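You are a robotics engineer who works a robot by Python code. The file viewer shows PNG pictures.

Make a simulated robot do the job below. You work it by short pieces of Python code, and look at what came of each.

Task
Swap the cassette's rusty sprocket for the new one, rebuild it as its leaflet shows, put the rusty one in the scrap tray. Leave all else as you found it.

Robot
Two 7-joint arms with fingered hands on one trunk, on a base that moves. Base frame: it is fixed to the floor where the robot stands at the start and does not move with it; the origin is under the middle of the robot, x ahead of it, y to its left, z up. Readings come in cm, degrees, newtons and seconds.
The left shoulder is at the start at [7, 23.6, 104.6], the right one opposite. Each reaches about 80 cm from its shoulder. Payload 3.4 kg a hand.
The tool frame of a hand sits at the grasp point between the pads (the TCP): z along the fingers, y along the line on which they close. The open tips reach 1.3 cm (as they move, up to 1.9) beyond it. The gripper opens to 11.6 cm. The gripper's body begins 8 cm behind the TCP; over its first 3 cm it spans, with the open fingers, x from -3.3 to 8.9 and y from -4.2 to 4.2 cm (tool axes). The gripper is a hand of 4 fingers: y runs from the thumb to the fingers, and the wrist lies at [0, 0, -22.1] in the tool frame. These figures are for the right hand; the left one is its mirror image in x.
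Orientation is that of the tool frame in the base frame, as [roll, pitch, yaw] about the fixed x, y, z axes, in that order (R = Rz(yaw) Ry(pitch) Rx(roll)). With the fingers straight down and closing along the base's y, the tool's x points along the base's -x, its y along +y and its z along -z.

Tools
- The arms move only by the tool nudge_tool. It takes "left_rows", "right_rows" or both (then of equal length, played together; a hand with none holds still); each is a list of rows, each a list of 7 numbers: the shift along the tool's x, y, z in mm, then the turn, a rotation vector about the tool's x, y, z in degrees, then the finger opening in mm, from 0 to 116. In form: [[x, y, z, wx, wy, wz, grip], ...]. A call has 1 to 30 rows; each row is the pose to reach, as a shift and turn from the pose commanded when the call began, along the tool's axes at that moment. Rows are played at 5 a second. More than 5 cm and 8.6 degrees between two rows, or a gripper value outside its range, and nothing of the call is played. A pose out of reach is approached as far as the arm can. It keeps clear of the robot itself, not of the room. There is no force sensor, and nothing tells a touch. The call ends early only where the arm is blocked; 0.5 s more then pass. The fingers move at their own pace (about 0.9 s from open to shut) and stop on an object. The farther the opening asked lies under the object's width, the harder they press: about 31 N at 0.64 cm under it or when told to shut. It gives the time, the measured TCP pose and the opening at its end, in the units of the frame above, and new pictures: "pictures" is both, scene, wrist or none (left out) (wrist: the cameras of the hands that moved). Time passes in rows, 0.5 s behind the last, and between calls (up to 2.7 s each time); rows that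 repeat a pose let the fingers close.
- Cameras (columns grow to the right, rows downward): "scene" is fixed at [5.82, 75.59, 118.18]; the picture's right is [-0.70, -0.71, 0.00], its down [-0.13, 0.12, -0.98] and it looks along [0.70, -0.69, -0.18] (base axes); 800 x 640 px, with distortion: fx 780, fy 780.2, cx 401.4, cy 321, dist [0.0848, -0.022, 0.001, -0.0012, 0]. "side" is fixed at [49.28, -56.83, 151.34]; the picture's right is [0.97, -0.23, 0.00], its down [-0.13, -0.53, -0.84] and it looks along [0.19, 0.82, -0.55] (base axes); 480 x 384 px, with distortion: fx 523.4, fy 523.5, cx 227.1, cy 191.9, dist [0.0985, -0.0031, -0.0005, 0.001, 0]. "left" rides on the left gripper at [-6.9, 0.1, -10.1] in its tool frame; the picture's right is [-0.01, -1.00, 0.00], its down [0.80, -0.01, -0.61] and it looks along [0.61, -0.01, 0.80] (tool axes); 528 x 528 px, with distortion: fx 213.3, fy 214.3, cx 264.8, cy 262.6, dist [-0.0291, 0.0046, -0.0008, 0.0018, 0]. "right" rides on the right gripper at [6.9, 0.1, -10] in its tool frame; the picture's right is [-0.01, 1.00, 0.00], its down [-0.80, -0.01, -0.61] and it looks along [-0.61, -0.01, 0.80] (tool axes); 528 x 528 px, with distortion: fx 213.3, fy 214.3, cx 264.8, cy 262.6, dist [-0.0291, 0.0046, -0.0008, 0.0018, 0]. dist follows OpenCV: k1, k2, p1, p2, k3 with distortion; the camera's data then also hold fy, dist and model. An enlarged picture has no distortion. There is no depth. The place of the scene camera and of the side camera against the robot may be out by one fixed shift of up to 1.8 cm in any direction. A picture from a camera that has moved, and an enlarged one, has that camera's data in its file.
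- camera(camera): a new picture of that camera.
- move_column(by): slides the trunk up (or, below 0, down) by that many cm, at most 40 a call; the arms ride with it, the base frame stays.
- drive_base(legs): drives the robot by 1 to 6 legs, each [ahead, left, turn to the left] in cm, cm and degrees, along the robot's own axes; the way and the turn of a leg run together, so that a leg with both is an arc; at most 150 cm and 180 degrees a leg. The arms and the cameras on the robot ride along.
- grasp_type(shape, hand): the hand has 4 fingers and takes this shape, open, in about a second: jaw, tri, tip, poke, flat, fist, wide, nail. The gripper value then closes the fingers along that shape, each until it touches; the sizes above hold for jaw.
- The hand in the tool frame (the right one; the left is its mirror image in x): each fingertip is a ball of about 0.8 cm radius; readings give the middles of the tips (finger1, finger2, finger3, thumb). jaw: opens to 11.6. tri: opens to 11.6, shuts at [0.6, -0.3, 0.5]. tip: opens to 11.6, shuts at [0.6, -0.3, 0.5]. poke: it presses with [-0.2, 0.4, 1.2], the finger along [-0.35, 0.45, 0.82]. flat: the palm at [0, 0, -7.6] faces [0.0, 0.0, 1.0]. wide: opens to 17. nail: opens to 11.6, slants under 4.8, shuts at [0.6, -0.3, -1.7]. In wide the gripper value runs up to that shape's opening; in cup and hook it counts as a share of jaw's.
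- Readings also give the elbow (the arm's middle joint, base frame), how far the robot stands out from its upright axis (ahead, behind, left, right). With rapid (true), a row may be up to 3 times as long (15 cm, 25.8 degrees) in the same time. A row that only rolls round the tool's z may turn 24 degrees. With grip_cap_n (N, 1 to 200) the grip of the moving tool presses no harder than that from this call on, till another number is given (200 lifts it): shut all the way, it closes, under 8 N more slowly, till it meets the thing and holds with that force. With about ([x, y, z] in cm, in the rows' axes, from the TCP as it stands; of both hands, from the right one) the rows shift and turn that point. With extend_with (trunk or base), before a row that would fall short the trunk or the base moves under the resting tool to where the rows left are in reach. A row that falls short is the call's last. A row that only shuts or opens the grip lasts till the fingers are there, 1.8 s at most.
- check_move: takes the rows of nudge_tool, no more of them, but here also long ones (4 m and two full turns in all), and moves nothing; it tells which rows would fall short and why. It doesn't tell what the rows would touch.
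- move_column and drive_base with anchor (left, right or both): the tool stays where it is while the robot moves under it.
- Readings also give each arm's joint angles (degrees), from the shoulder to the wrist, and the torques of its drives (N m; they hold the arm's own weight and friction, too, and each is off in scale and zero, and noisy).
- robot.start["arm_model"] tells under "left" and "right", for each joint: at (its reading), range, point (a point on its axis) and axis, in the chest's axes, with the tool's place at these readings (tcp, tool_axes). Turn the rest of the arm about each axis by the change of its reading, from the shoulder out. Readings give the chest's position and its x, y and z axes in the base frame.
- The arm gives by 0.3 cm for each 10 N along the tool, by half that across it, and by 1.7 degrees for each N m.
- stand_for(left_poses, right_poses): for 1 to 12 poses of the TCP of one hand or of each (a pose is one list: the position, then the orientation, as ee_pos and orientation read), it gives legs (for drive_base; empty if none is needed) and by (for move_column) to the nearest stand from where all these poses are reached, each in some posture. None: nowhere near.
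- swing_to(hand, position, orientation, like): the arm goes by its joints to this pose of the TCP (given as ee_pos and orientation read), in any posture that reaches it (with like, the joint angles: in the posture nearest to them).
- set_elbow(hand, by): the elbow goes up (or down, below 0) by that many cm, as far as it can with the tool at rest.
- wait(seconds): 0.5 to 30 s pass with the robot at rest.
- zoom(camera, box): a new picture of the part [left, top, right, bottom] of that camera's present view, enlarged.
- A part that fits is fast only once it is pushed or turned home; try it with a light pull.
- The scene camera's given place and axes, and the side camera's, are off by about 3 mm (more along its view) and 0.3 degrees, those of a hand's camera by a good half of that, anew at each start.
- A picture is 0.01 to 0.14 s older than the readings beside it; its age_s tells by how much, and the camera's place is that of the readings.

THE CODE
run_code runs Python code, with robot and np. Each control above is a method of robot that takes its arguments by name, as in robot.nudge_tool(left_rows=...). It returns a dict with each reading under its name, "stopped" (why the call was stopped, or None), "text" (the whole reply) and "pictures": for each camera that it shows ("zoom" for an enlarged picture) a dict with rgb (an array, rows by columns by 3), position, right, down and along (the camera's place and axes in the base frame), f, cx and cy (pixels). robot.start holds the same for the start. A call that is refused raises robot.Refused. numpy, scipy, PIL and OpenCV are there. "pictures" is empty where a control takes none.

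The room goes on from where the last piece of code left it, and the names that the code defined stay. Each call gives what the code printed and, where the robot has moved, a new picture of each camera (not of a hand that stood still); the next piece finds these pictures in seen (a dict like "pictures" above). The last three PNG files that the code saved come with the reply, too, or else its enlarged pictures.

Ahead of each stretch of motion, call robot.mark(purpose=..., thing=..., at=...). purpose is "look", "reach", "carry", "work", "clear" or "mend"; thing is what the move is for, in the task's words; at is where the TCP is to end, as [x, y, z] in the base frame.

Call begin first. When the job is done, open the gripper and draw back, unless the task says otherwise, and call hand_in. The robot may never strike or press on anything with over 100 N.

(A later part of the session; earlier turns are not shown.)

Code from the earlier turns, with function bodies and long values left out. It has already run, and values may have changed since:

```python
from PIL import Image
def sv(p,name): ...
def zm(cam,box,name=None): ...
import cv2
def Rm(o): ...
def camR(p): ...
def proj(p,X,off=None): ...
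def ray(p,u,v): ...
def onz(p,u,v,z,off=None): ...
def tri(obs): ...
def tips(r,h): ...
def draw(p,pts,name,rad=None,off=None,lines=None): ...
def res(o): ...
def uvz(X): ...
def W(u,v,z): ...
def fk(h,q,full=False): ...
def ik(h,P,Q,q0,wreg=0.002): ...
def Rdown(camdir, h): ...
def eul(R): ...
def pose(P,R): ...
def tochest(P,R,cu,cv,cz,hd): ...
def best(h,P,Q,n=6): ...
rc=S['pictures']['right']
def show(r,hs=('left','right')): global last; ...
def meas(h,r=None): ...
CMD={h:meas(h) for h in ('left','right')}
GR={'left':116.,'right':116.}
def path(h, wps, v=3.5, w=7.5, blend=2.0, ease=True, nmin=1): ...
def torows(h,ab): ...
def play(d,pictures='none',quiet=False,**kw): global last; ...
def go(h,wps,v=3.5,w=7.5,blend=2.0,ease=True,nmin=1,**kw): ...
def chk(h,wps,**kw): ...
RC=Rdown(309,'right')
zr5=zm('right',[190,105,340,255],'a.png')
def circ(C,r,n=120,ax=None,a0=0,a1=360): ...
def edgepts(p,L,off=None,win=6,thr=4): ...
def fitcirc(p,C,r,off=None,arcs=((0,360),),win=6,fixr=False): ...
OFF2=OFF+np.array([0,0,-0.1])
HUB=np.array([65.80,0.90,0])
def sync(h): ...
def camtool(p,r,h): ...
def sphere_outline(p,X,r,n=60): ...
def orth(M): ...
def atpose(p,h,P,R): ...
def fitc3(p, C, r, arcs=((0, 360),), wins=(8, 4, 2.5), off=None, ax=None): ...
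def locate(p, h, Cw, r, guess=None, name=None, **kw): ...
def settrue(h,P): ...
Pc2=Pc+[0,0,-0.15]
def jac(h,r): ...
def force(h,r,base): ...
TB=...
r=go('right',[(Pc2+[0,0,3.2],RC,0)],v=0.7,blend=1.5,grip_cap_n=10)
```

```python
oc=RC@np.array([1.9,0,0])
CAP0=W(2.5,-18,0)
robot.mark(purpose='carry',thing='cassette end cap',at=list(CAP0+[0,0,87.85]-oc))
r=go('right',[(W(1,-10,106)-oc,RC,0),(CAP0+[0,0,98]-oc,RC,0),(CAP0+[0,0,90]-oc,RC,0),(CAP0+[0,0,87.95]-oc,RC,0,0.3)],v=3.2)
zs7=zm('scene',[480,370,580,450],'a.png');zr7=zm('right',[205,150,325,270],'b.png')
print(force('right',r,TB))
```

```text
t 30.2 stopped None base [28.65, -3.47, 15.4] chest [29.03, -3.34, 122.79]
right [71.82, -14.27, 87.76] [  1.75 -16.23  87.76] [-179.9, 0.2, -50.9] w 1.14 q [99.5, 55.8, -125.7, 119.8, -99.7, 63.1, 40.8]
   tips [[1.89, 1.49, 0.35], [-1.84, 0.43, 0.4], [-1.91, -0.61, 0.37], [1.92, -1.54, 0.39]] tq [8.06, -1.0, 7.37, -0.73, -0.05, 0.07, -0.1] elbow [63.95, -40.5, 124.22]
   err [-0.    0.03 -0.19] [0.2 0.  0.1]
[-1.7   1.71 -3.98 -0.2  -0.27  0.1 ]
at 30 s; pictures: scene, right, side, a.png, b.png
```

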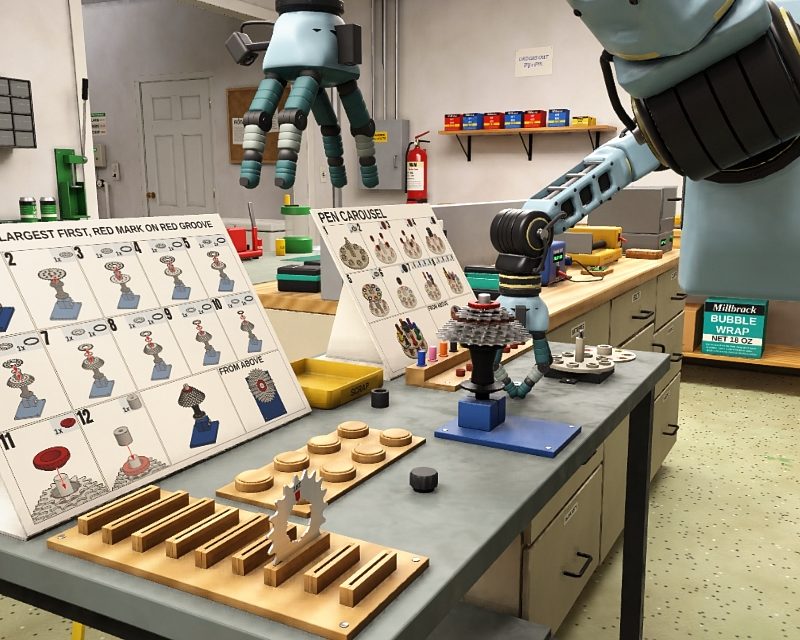

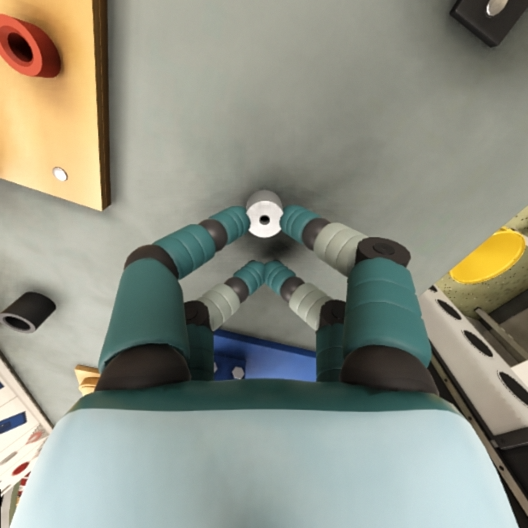

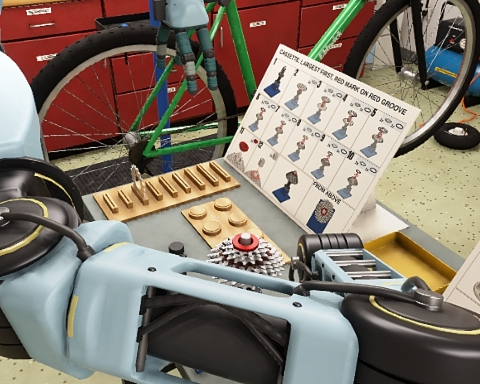

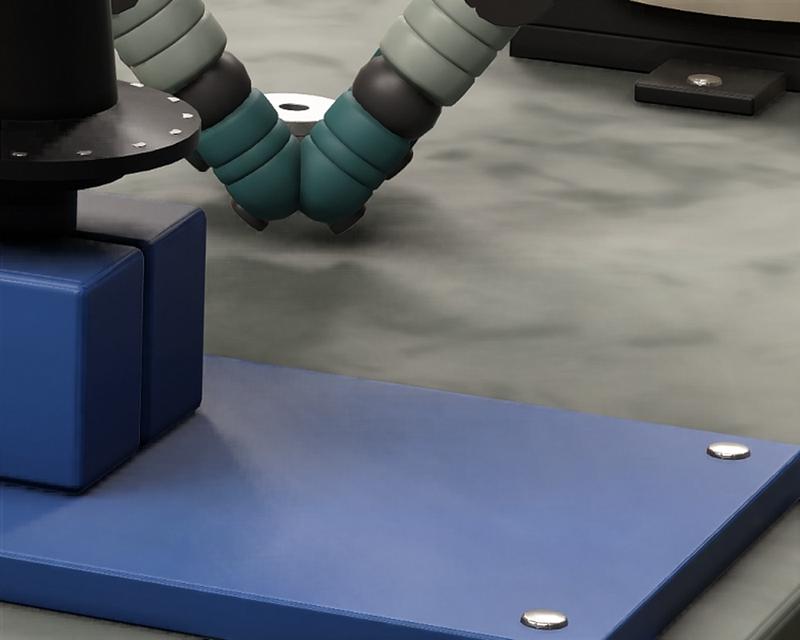

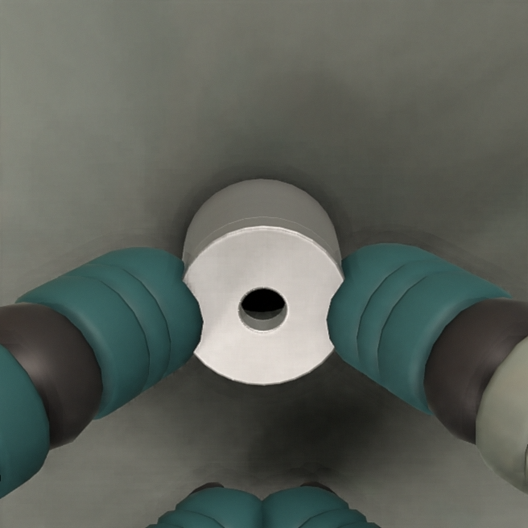

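```python
print('cap top',onz(zs7,293,107,87.7,OFF2),CAP0)
def rect(p,C,half=5,n=800,off=None,ang=0):
    # top view on the plane z=C[2]; picture x = base x, picture up = base y
    g=np.linspace(-half,half,n);xx,yy=np.meshgrid(g,-g)
    X=np.stack([C[0]+xx,C[1]+yy,np.full_like(xx,C[2])],-1).reshape(-1,3)
    uv=proj(p,X,off).reshape(n,n,2).astype(np.float32)
    return cv2.remap(p['rgb'],uv[...,0],uv[...,1],cv2.INTER_CUBIC)
ZT={12:101.89,14:101.45,16:101.01,18:100.57,20:100.13}
for n_,pts in {12:[(275,236),(343,265),(204,246),(150,291),(383,325)],14:[(283,209),(348,237),(217,214),(154,250),(401,262)],16:[(290,182),(221,183),(353,211),(160,216),(117,265)],18:[(298,156),(232,154),(363,186),(167,179),(118,222),(408,232),(431,292),(89,280)]}.items():
    for q in pts:
        X=onz(zr5,*q,ZT[n_])-HUB;a=np.degrees(np.arctan2(X[1],X[0]));print(n_,round(np.hypot(X[0],X[1]),2),round(a%360,1),round(a%(360/n_),1))
Image.fromarray(rect(zr5,W(0,0,ZT[12]),4.5)).save('a.png')
```

```text
cap top [ 73.045 -15.892  87.7  ] [ 73.019 -15.777   0.   ]
12 2.8 301.7 1.7
12 2.79 271.8 1.8
12 2.79 330.2 0.2
12 2.77 359.6 29.6
12 2.77 240.7 0.7
14 3.2 299.7 16.9
14 3.19 274.7 17.5
14 3.17 322.9 14.3
14 3.17 349.2 14.9
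14 3.6 255.6 24.2
16 3.61 298.5 6.0
16 3.61 319.9 4.9
16 3.57 276.5 6.5
16 3.53 342.1 4.6
16 3.54 4.2 4.2
18 4.01 297.2 17.2
18 4.0 315.7 15.7
18 4.0 276.7 16.7
18 3.97 335.7 15.7
18 3.97 355.1 15.1
18 4.01 257.6 17.6
18 3.97 237.6 17.6
18 3.97 15.4 15.4
at 30 s; pictures: a.png
```

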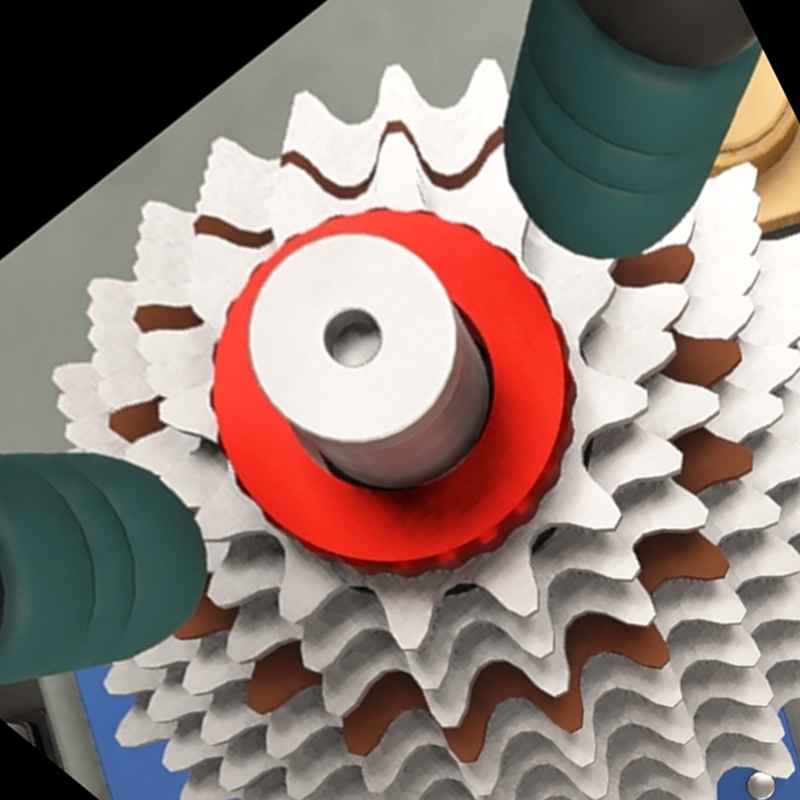

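```python
robot.mark(purpose='clear',thing='cassette end cap',at=list(CAP0+[0,0,98]-oc))
r=robot.grasp_type(shape='jaw',hand='right');GR['right']=116.;last=r
zc1=zm('right',[205,150,325,270],'b.png');capgrip=(CMD['right'][0].copy(),CMD['right'][1].copy())
RL=Rdown(300.8,'right')
robot.mark(purpose='reach',thing='red lockring',at=list(W(0,0,102.95)))
r=go('right',[(CAP0+[0,0,94]-oc,RC,100),(W(1.5,-14,105),RC,50),(W(0,-2,106.5),RL,30),(W(0,0,104.6),RL,28,0.5)],v=3.2)
zs7=zm('scene',[445,265,525,329],'a.png');zr7=zm('right',[190,130,340,280],'c.png')
```

```text
t 34.1 stopped None base [28.65, -3.47, 15.4] chest [28.99, -3.39, 122.63]
right [65.92, 0.87, 104.56] [  0.11  -0.06 104.56] [180.0, 0.3, -59.1] w 2.73 q [115.2, 30.3, -106.5, 117.6, -71.9, 77.3, 66.5]
   tips [[1.84, 2.23, 0.43], [-2.01, 2.07, 0.49], [-1.9, -2.07, 0.47], [1.9, -2.2, 0.5]] tq [9.25, 0.67, 7.78, -2.43, 0.04, 0.07, -0.12] elbow [66.77, -29.43, 132.26]
   err [ 0.12 -0.03 -0.04] [0.3 0.2 0.1]
at 34 s; pictures: scene, right, side, b.png, a.png, c.png
```

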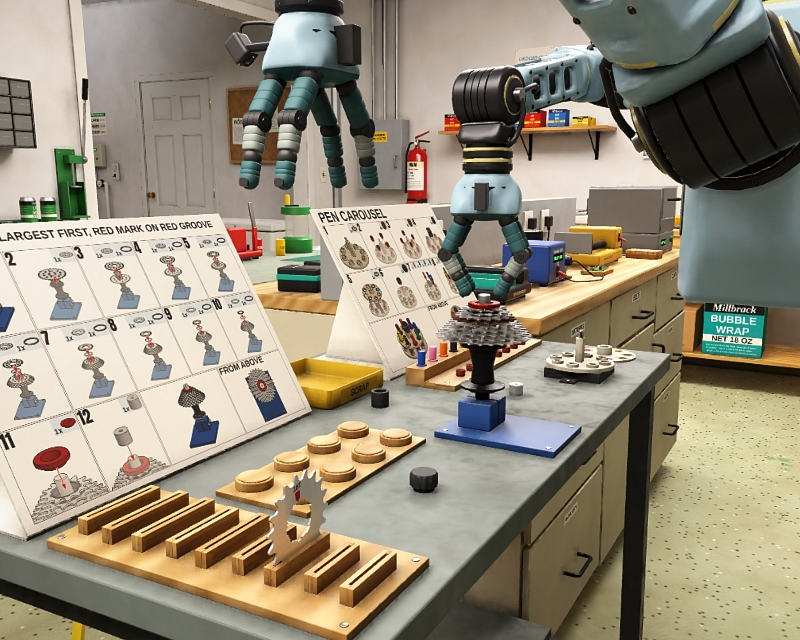

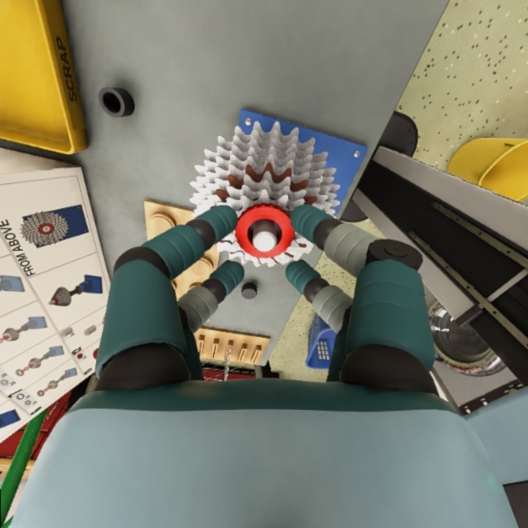

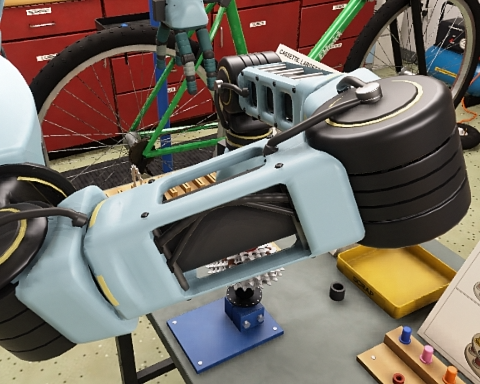

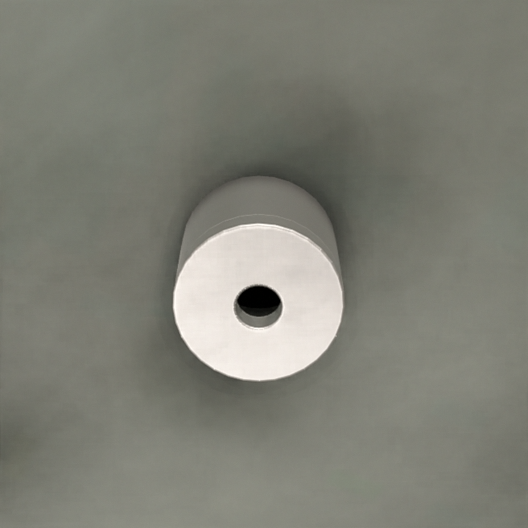

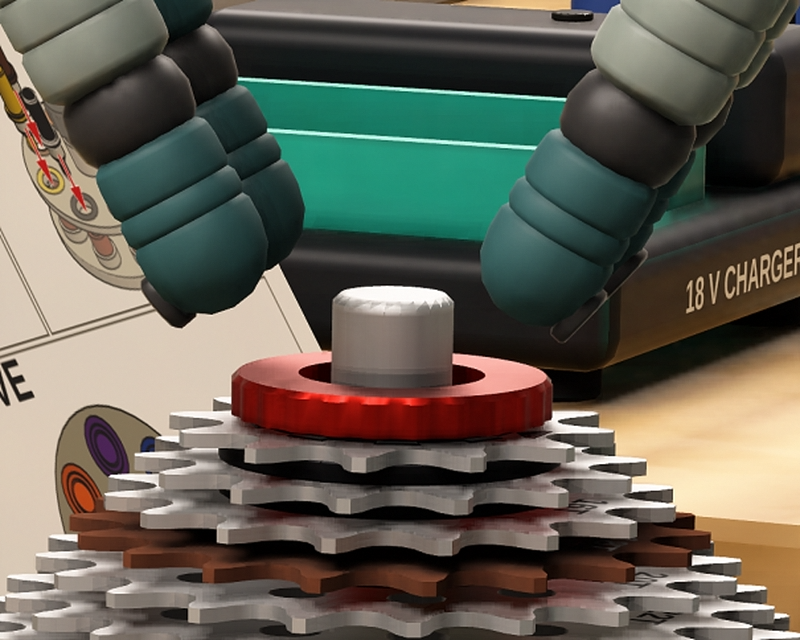

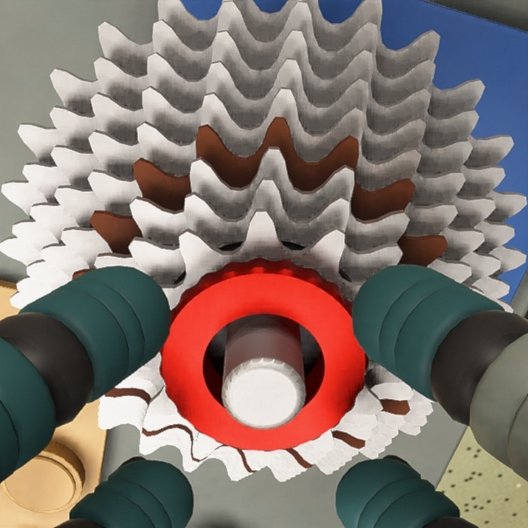

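```python
def zat(p,u,v,XY,off=None):
    o=np.array(p['position'])+(0 if off is None else off);d=ray(p,u,v);t=(np.array(XY[:2])-o[:2])@d[:2]/(d[:2]@d[:2]);X=o+t*d
    return X[2],X[:2]-np.array(XY[:2])
RINGT=W(0,0,102.39)
for rad in (1.92,):
    print(locate(zr7,'right',RINGT,rad,name='a.png',wins=(10,5,2.5),arcs=((260,340),(60,180))))
Cc,rr,m=fitcirc(zs7,RINGT,1.93,OFF2,win=4);print('scene ring',Cc,rr,m)
P,R=CMD['right']
for q,t in [((180,327),(-2.3,-2.5,0)),((560,341),(-2.3,2.5,0)),((205,314),(-1.9,-2.15,0)),((540,326),(-1.9,2.15,0))]:
    print(zat(zs7,*q,P+R@np.array(t),OFF2))
qq=atpose(zr7,'right',P,R)
print(fitcirc(qq,RINGT,1.92,arcs=((260,340),(60,180)),win=8),fitcirc(qq,RINGT,1.13,arcs=((180,420),),win=8))
```

```text
(array([ 65.834,   0.767, 104.676]), 0.008514389392544897)
scene ring [ 65.767   0.925 102.39 ] 1.8995073539035074 0.011904239301833375
(np.float64(103.19857599737165), array([-0.204, -0.175]))
(np.float64(103.20856459666527), array([0.111, 0.087]))
(np.float64(103.31171088972859), array([-0.118, -0.1  ]))
(np.float64(103.31992430186214), array([0.066, 0.052]))
(array([ 65.791,   0.991, 102.39 ]), np.float64(1.9077029380434287), 0.007951388853557062) (array([ 65.787,   0.985, 102.39 ]), np.float64(1.1459883004579718), 0.003949635402897833)
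at 34 s; pictures: a.png
```

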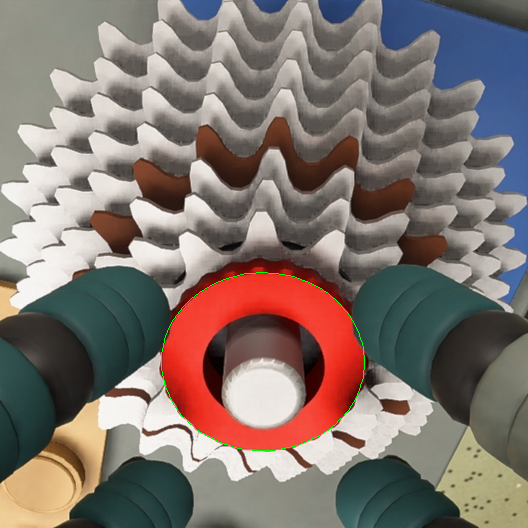

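```python
settrue('right',[65.81,0.82,104.6])
r=go('right',[(W(0,0,102.93),RL,28)],v=0.7,blend=1.5);print(force('right',r,TB))
r=go('right',[(None,None,0)],ease=False,nmin=3,grip_cap_n=200);print(force('right',r,TB))
zs7=zm('scene',[445,265,525,329],'a.png');zr7=zm('right',[190,160,340,310],'c.png')
```

```text
t 35.2 stopped None base [28.65, -3.47, 15.4] chest [28.97, -3.39, 122.64]
right [65.87, 0.85, 102.95] [  0.05  -0.07 102.95] [180.0, 0.3, -59.0] w 2.73 q [114.8, 29.4, -108.8, 117.8, -73.3, 74.8, 67.0]
   tips [[1.84, 2.23, 0.43], [-2.0, 2.13, 0.48], [-1.87, -2.17, 0.49], [1.9, -2.2, 0.5]] tq [8.93, 0.58, 7.08, -2.54, -0.03, 0.02, -0.08] elbow [66.85, -28.95, 132.37]
   err [ 0.07 -0.05  0.02] [0.3 0.2 0.2]
[ 0.36  0.54 -3.64  0.02  0.01  0.  ]
t 36.2 stopped None base [28.65, -3.47, 15.4] chest [28.94, -3.4, 122.63]
right [65.83, 0.9, 102.93] [  0.03  -0.01 102.93] [180.0, 0.3, -59.0] w 2.68 q [114.7, 29.2, -108.8, 117.6, -73.3, 74.8, 66.9]
   tips [[1.84, 2.23, 0.43], [-1.89, 2.02, 0.52], [-1.86, -1.91, 0.39], [1.95, -1.92, 0.48]] tq [9.63, 0.37, 7.33, -3.45, 0.02, 0.17, 0.18] elbow [66.96, -28.84, 132.2]
   err [0.03 0.   0.  ] [0.3 0.2 0.2]
[ 0.64  0.3  -1.62 -0.05  0.02 -0.26]
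at 37 s; pictures: scene, right, side, a.png, c.png
```

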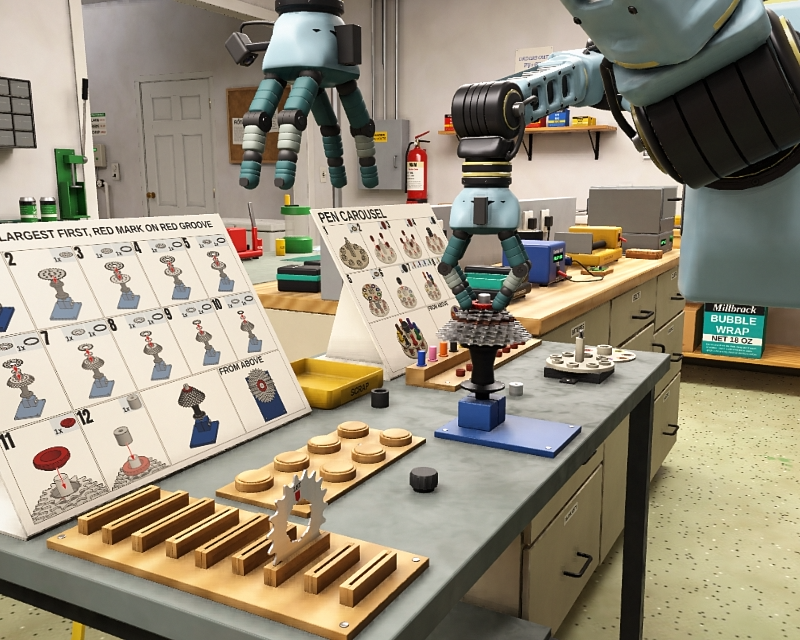

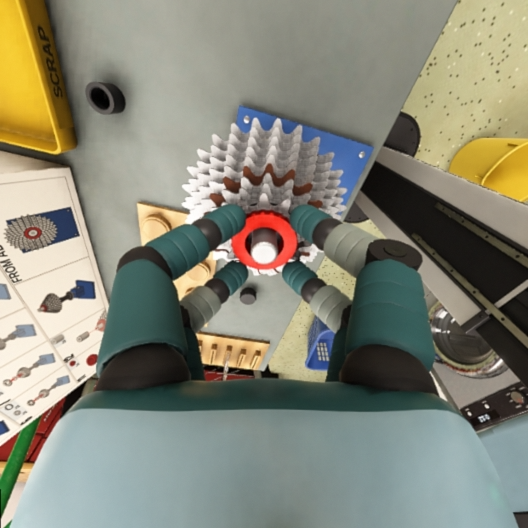

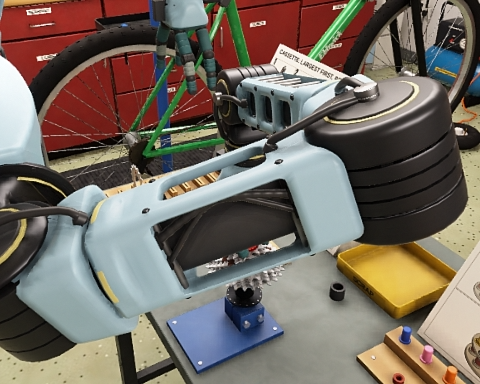

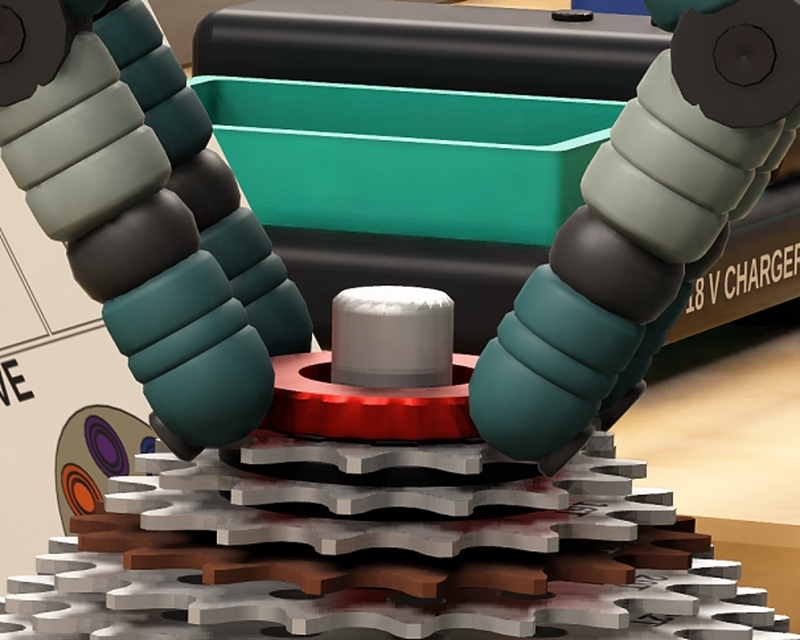

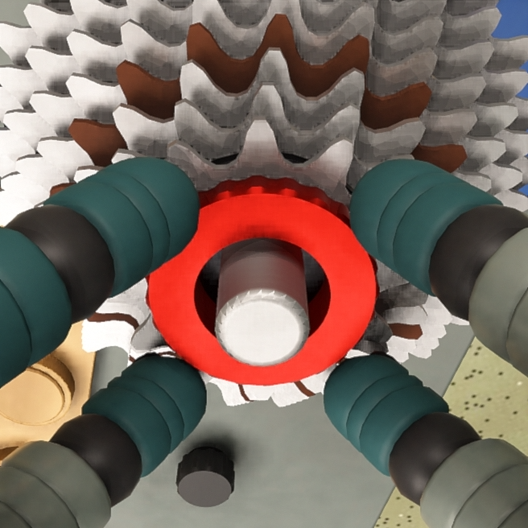

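```python
robot.mark(purpose='work',thing='red lockring',at=list(W(0,0,106)))
r=go('right',[(W(0,0,103.5),RL,0)],v=0.2,blend=1);print(force('right',r,TB))
zs7=zm('scene',[445,265,525,329],'a.png');zr7=zm('right',[190,160,340,310],'c.png')
```

```text
t 38.0 stopped None base [28.65, -3.46, 15.4] chest [28.96, -3.09, 122.42]
right [65.74, 1.15, 103.0] [  0.01   0.26 103.  ] [179.5, 0.5, -59.7] w 1.81 q [114.7, 29.4, -108.6, 117.7, -72.7, 74.9, 67.5]
   tips [[1.89, 0.36, -0.27], [-1.86, 0.64, 0.03], [-1.91, -0.74, 0.16], [1.96, -1.02, 0.08]] tq [14.56, 2.54, 10.5, -4.42, -1.05, 1.57, -0.38] elbow [66.96, -28.84, 132.2]
   err [-0.06  0.25 -0.5 ] [ 0.2  0.7 -0.5]
[ 4.98 -5.39 13.01 -0.06 -0.12  0.33]
at 38 s; pictures: scene, side, a.png, c.png
```

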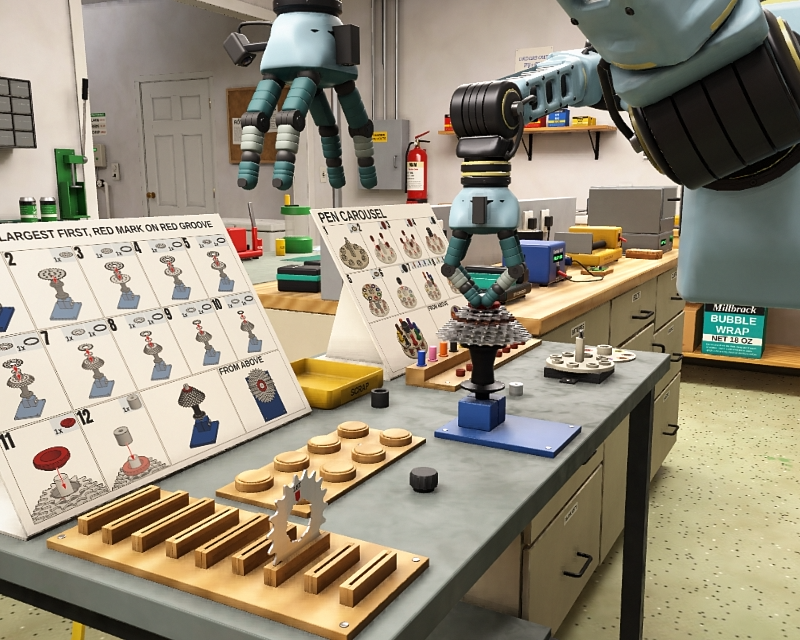

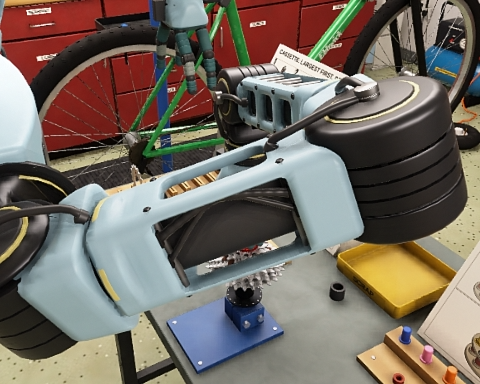

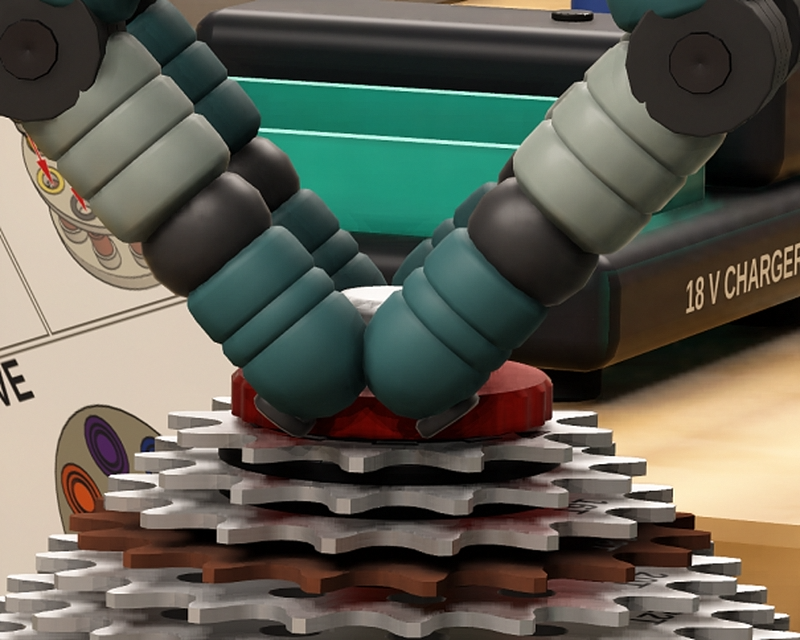

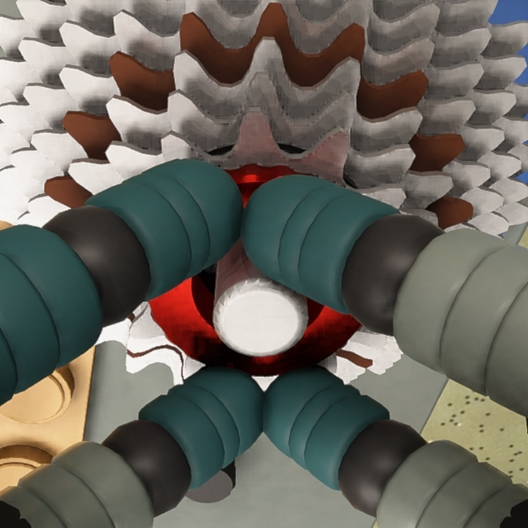

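```python
r=go('right',[(W(0,0,103.95),RL,0)],v=0.2,blend=1);print(force('right',r,TB))
zs7=zm('scene',[445,265,525,329],'a.png');zr7=zm('right',[190,160,340,310],'c.png')
```

```text
t 39.1 stopped None base [28.65, -3.47, 15.4] chest [29.02, -3.17, 122.52]
right [65.75, 1.15, 103.01] [  0.02   0.25 103.01] [179.3, 0.5, -59.7] w 1.8 q [114.7, 29.2, -108.5, 117.6, -72.6, 75.0, 67.6]
   tips [[1.89, 0.37, -0.06], [-1.86, 0.64, 0.03], [-1.91, -0.74, 0.16], [1.96, -1.02, 0.08]] tq [17.49, 3.6, 13.73, -6.0, -1.16, 1.51, -0.39] elbow [66.96, -28.84, 132.2]
   err [-0.05  0.25 -0.94] [ 0.1  0.9 -0.5]
[ 5.91 -5.01 23.52 -0.06 -0.06  0.33]
at 39 s; pictures: scene, side, a.png, c.png
```

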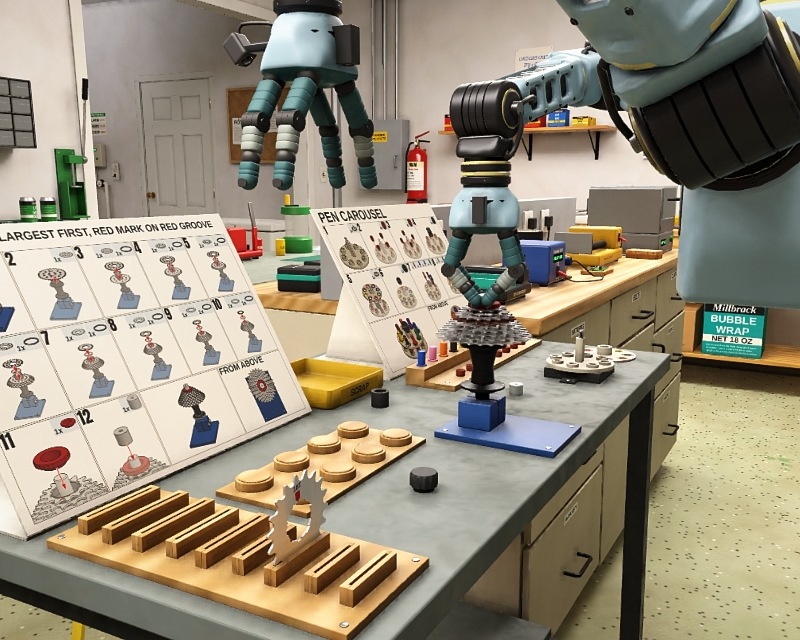

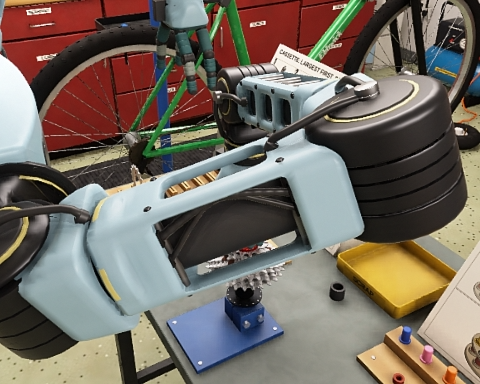

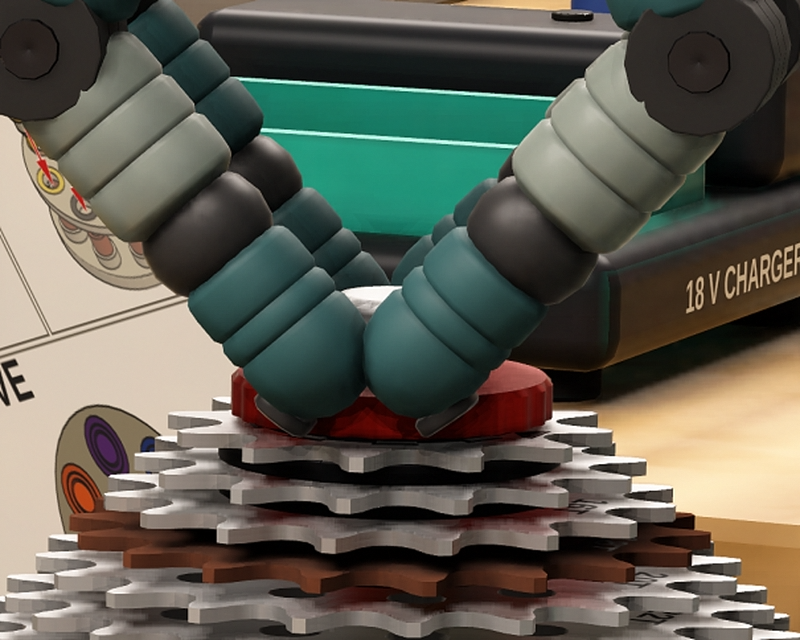

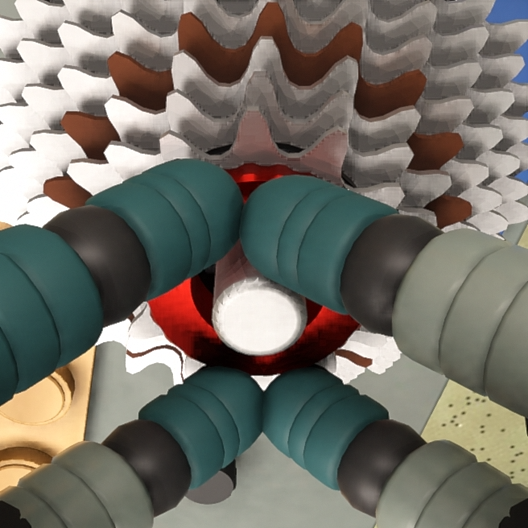

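```python
r=go('right',[(W(0,0,104.35),RL,0)],v=0.2,blend=1);print(force('right',r,TB))
zs7=zm('scene',[445,265,525,329],'a.png');zr7=zm('right',[190,160,340,310],'c.png')
```

```text
t 41.1 stopped None base [28.65, -3.47, 15.4] chest [28.88, -3.39, 122.55]
right [65.84, 0.95, 104.4] [  0.05   0.04 104.4 ] [180.0, 0.3, -59.4] w 0.0 q [115.9, 29.7, -107.4, 117.6, -71.6, 76.3, 67.0]
   tips [[1.93, 0.34, 0.35], [-1.85, 0.52, 0.43], [-1.89, -0.52, 0.42], [1.84, -0.51, 0.29]] tq [10.19, 0.64, 8.08, -2.89, 0.16, 0.18, -0.12] elbow [67.15, -28.86, 132.64]
   err [0.04 0.05 0.05] [ 0.3  0.2 -0.2]
[-0.27 -0.19  0.92 -0.    0.04  0.04]
at 41 s; pictures: scene, right, side, a.png, c.png
```

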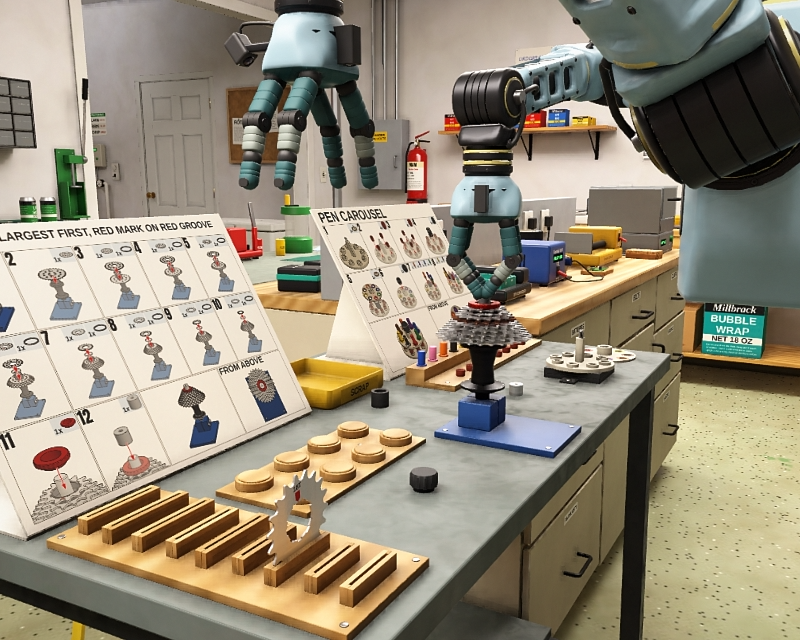

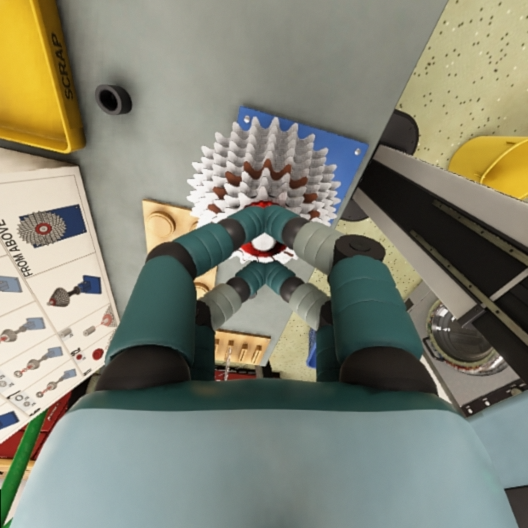

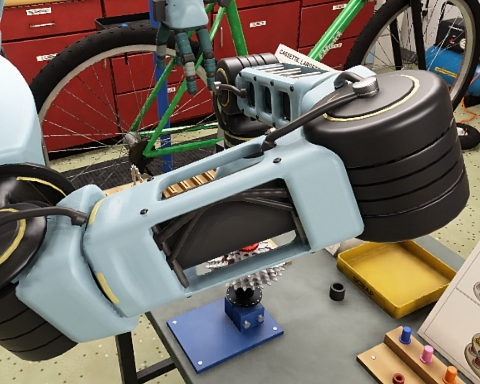

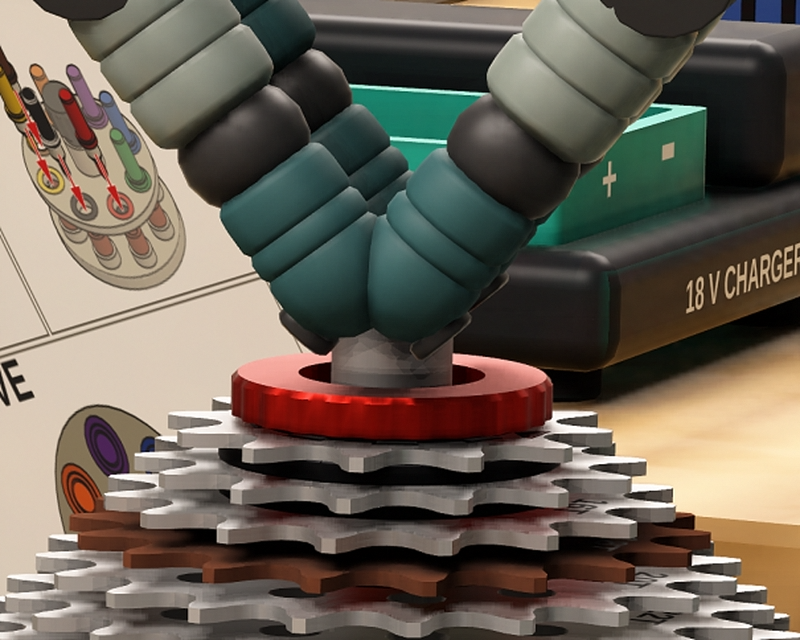

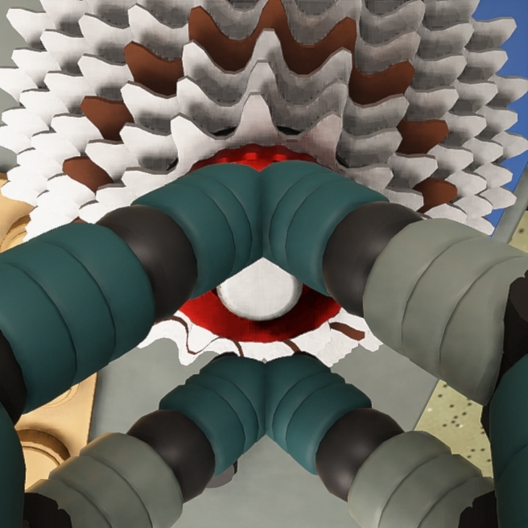

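```python
robot.mark(purpose='mend',thing='red lockring',at=list(W(0,0,102)))
r=robot.grasp_type(shape='nail',hand='right');GR['right']=116.;show(r,('right',))
r=go('right',[(None,None,36)],ease=False,nmin=3)
zs7=zm('scene',[425,230,545,326],'a.png');zr7=zm('right',[160,160,370,370],'c.png')
```

```text
t 42.0 stopped None base [28.65, -3.47, 15.4] chest [28.88, -3.39, 122.55]
right [65.87, 0.96, 104.35] [  0.08   0.04 104.35] [180.0, 0.3, -59.4] w 11.54 q [115.8, 29.6, -107.4, 117.6, -71.6, 76.3, 67.0]
   tips [[1.81, 6.34, 0.57], [-1.86, 6.01, 0.68], [-1.89, -6.42, 0.56], [1.74, -6.45, 0.55]] tq [9.93, 0.4, 8.13, -3.01, 0.09, 0.13, -0.11] elbow [67.15, -28.86, 132.64]
t 45.0 stopped None base [28.65, -3.47, 15.4] chest [28.88, -3.39, 122.55]
right [65.87, 0.96, 104.36] [  0.08   0.04 104.36] [180.0, 0.3, -59.4] w 3.54 q [115.9, 29.6, -107.4, 117.6, -71.6, 76.3, 67.0]
   tips [[1.9, 2.44, -1.78], [-1.91, 2.54, -1.69], [-1.87, -2.52, -1.71], [1.9, -2.51, -1.72]] tq [9.78, 0.53, 7.94, -2.92, 0.12, 0.14, -0.12] elbow [67.15, -28.86, 132.64]
   err [0.07 0.06 0.01] [ 0.3  0.2 -0.2]
at 45 s; pictures: scene, right, side, a.png, c.png
```

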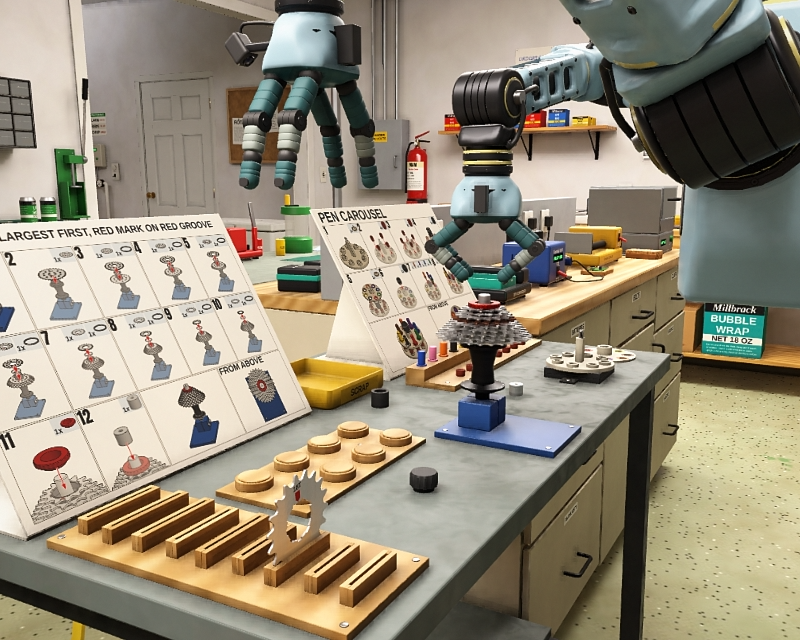

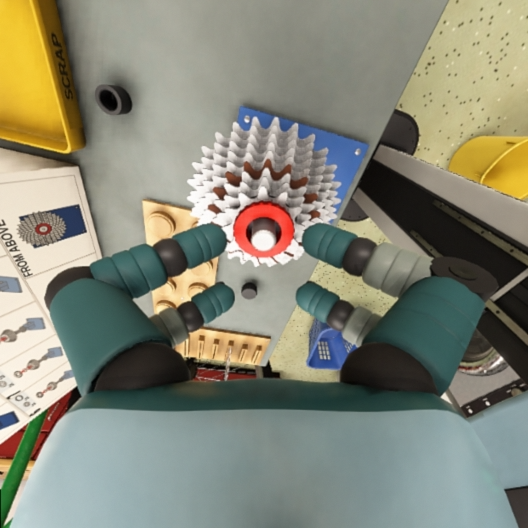

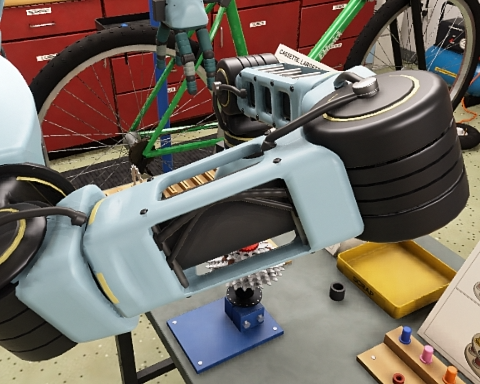

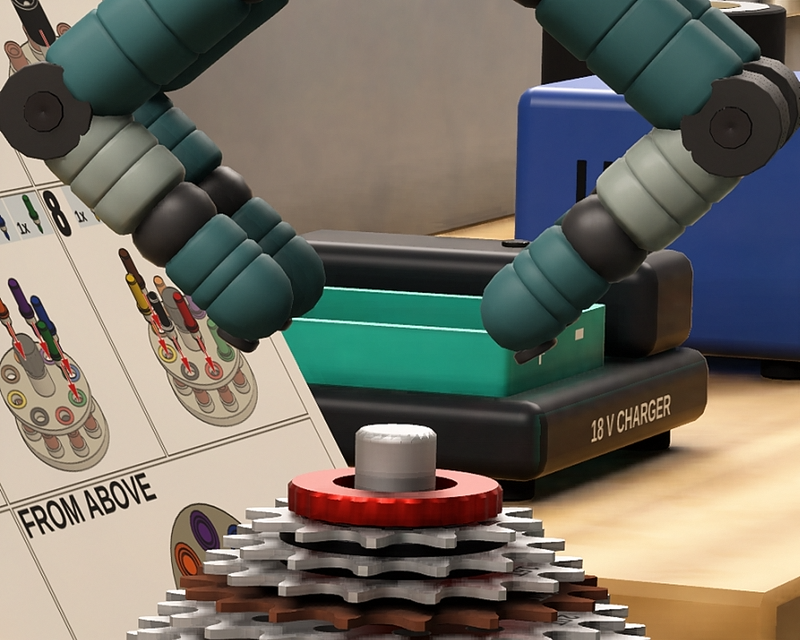

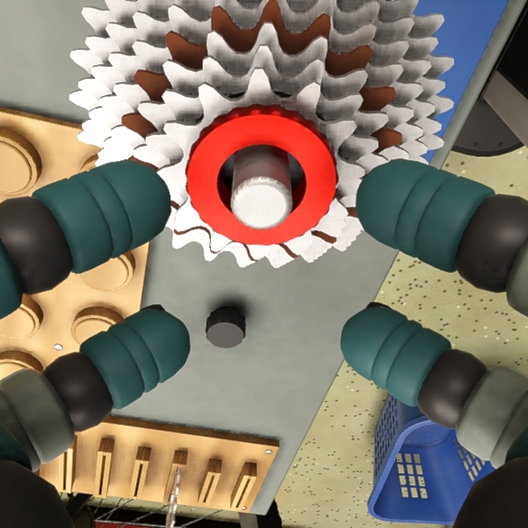

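```python
zn1=zm('scene',[490,258,525,286],'a.png');zn2=zm('scene',[445,258,480,286],'b.png')
draw(zn1,tips(last,'right'),'a.png',0.8,OFF2);print(zn1['f'])
zl7=zm('left',[428,130,528,230],'c.png')
```

```text
12585.8
at 45 s; pictures: b.png, a.png, c.png
```

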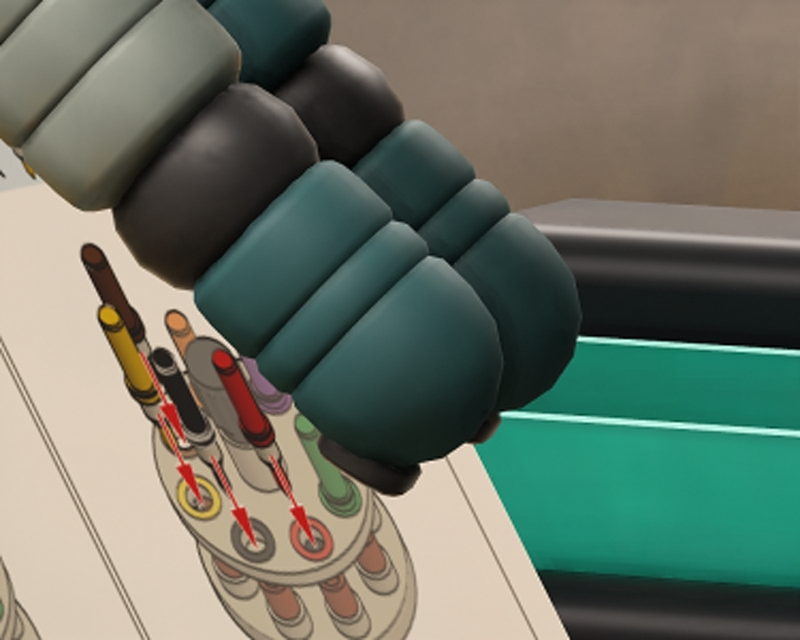

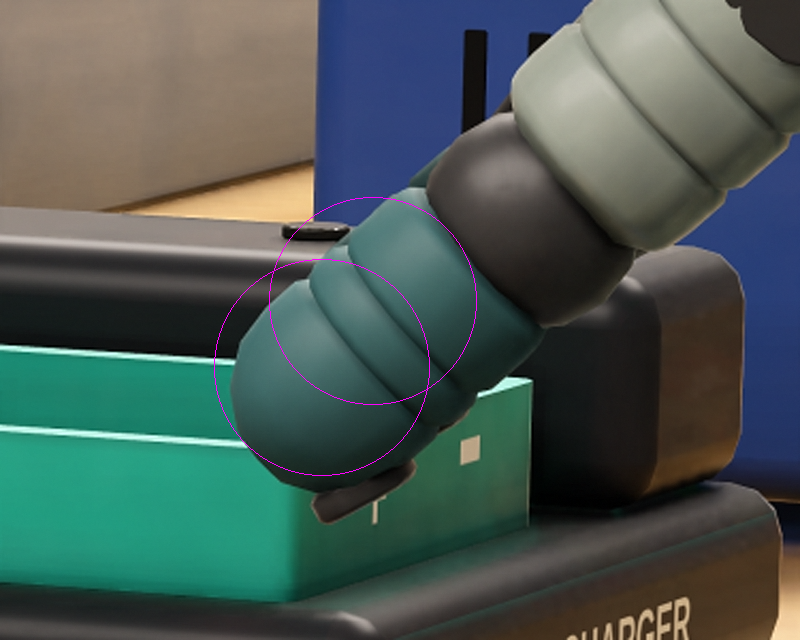

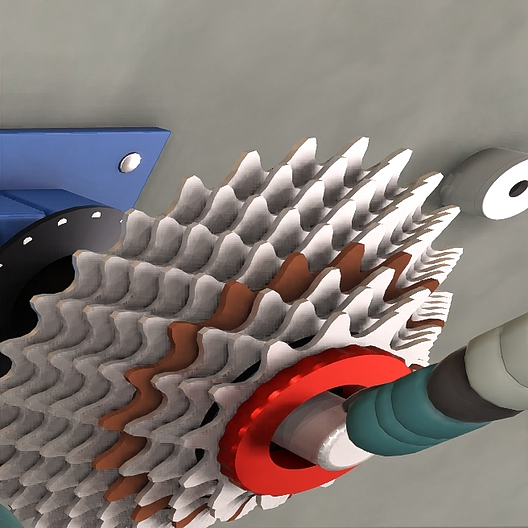

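```python
P,R=CMD['right']
print(zat(zn1,323,524,P+R@np.array([-2.2,2.4,0]),OFF2),zat(zn2,398,496,P+R@np.array([-2.2,-2.4,0]),OFF2),P)
zr7=zm('right',[190,130,340,280]);qq=atpose(zr7,'right',P,R)
print(fitcirc(qq,RINGT,1.92,win=8),fitcirc(qq,RINGT,1.13,arcs=((180,420),),win=8))
zring0=zm('scene',[460,295,510,335],'b.png')
```

```text
(np.float64(104.92702352955673), array([-0.082, -0.064])) (np.float64(104.98396434496635), array([-0.041, -0.036])) [ 65.8    0.9  104.35]
(array([ 65.953,   0.822, 102.39 ]), np.float64(1.9185490458332144), 0.009827501198385491) (array([ 65.955,   0.814, 102.39 ]), np.float64(1.1501601390694465), 0.002796432354707723)
at 45 s; pictures: b.png
```

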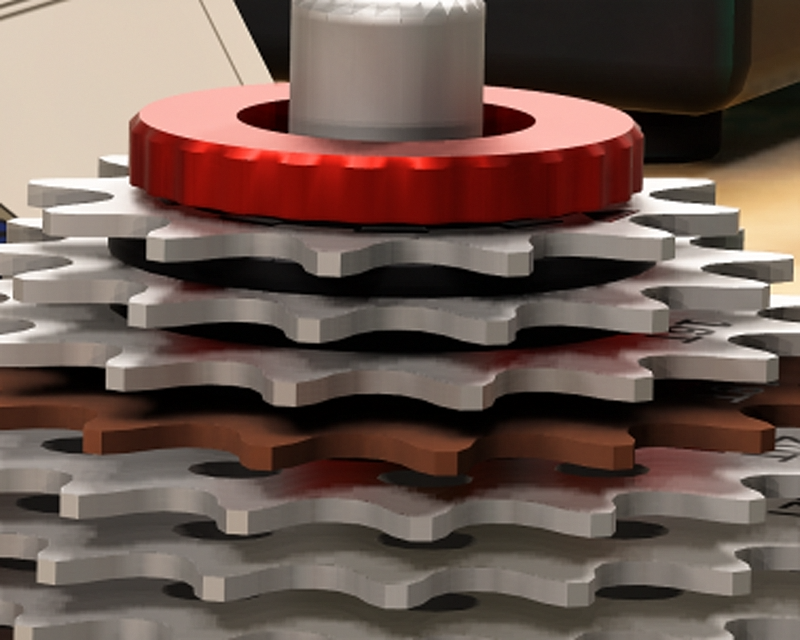

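```python
settrue('right',[65.63,1.01,104.3])
robot.mark(purpose='reach',thing='red lockring',at=list(W(0,0,101.45)))
r=go('right',[(W(0,0,102.6),RL,26),(W(0,0,101.45),RL,26,0.6)],v=1.0,blend=1.5);print(force('right',r,TB))
za=zm('scene',[445,265,525,329],'b.png')
r=go('right',[(None,None,0)],ease=False,nmin=4,grip_cap_n=25);print(force('right',r,TB))
zs7=zm('scene',[445,265,525,329],'a.png');zr7=zm('right',[190,190,340,340],'c.png')
```

```text
t 46.8 stopped None base [28.65, -3.47, 15.4] chest [28.88, -3.39, 122.55]
right [65.96, 0.84, 101.41] [  0.14  -0.1  101.41] [180.0, 0.3, -59.4] w 2.59 q [113.1, 29.1, -110.0, 118.0, -75.6, 73.4, 67.9]
   tips [[1.92, 2.15, -1.74], [-1.93, 2.14, -1.71], [-1.97, -2.11, -1.7], [1.88, -2.08, -1.63]] tq [10.46, 0.72, 7.76, -2.43, 0.05, 0.12, -0.13] elbow [67.26, -28.65, 131.68]
   err [ 0.16 -0.06 -0.04] [ 0.3  0.2 -0.2]
[-0.16 -0.1   0.36  0.03 -0.02  0.06]
t 49.0 stopped None base [28.65, -3.47, 15.4] chest [28.87, -3.39, 122.54]
right [65.98, 0.85, 101.41] [  0.16  -0.1  101.41] [180.0, 0.3, -59.4] w 0.02 q [113.1, 29.1, -110.0, 117.9, -75.6, 73.4, 67.8]
   tips [[1.89, 0.25, -1.96], [-1.91, 0.53, -1.71], [-1.87, -0.57, -1.79], [1.87, -0.58, -1.95]] tq [9.23, 0.28, 7.5, -2.34, -0.02, 0.12, -0.07] elbow [67.26, -28.65, 131.68]
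   err [ 0.18 -0.05 -0.04] [ 0.3  0.2 -0.2]
[-0.06  0.28 -2.49 -0.01 -0.05  0.01]
at 49 s; pictures: scene, right, side, b.png, a.png, c.png
```

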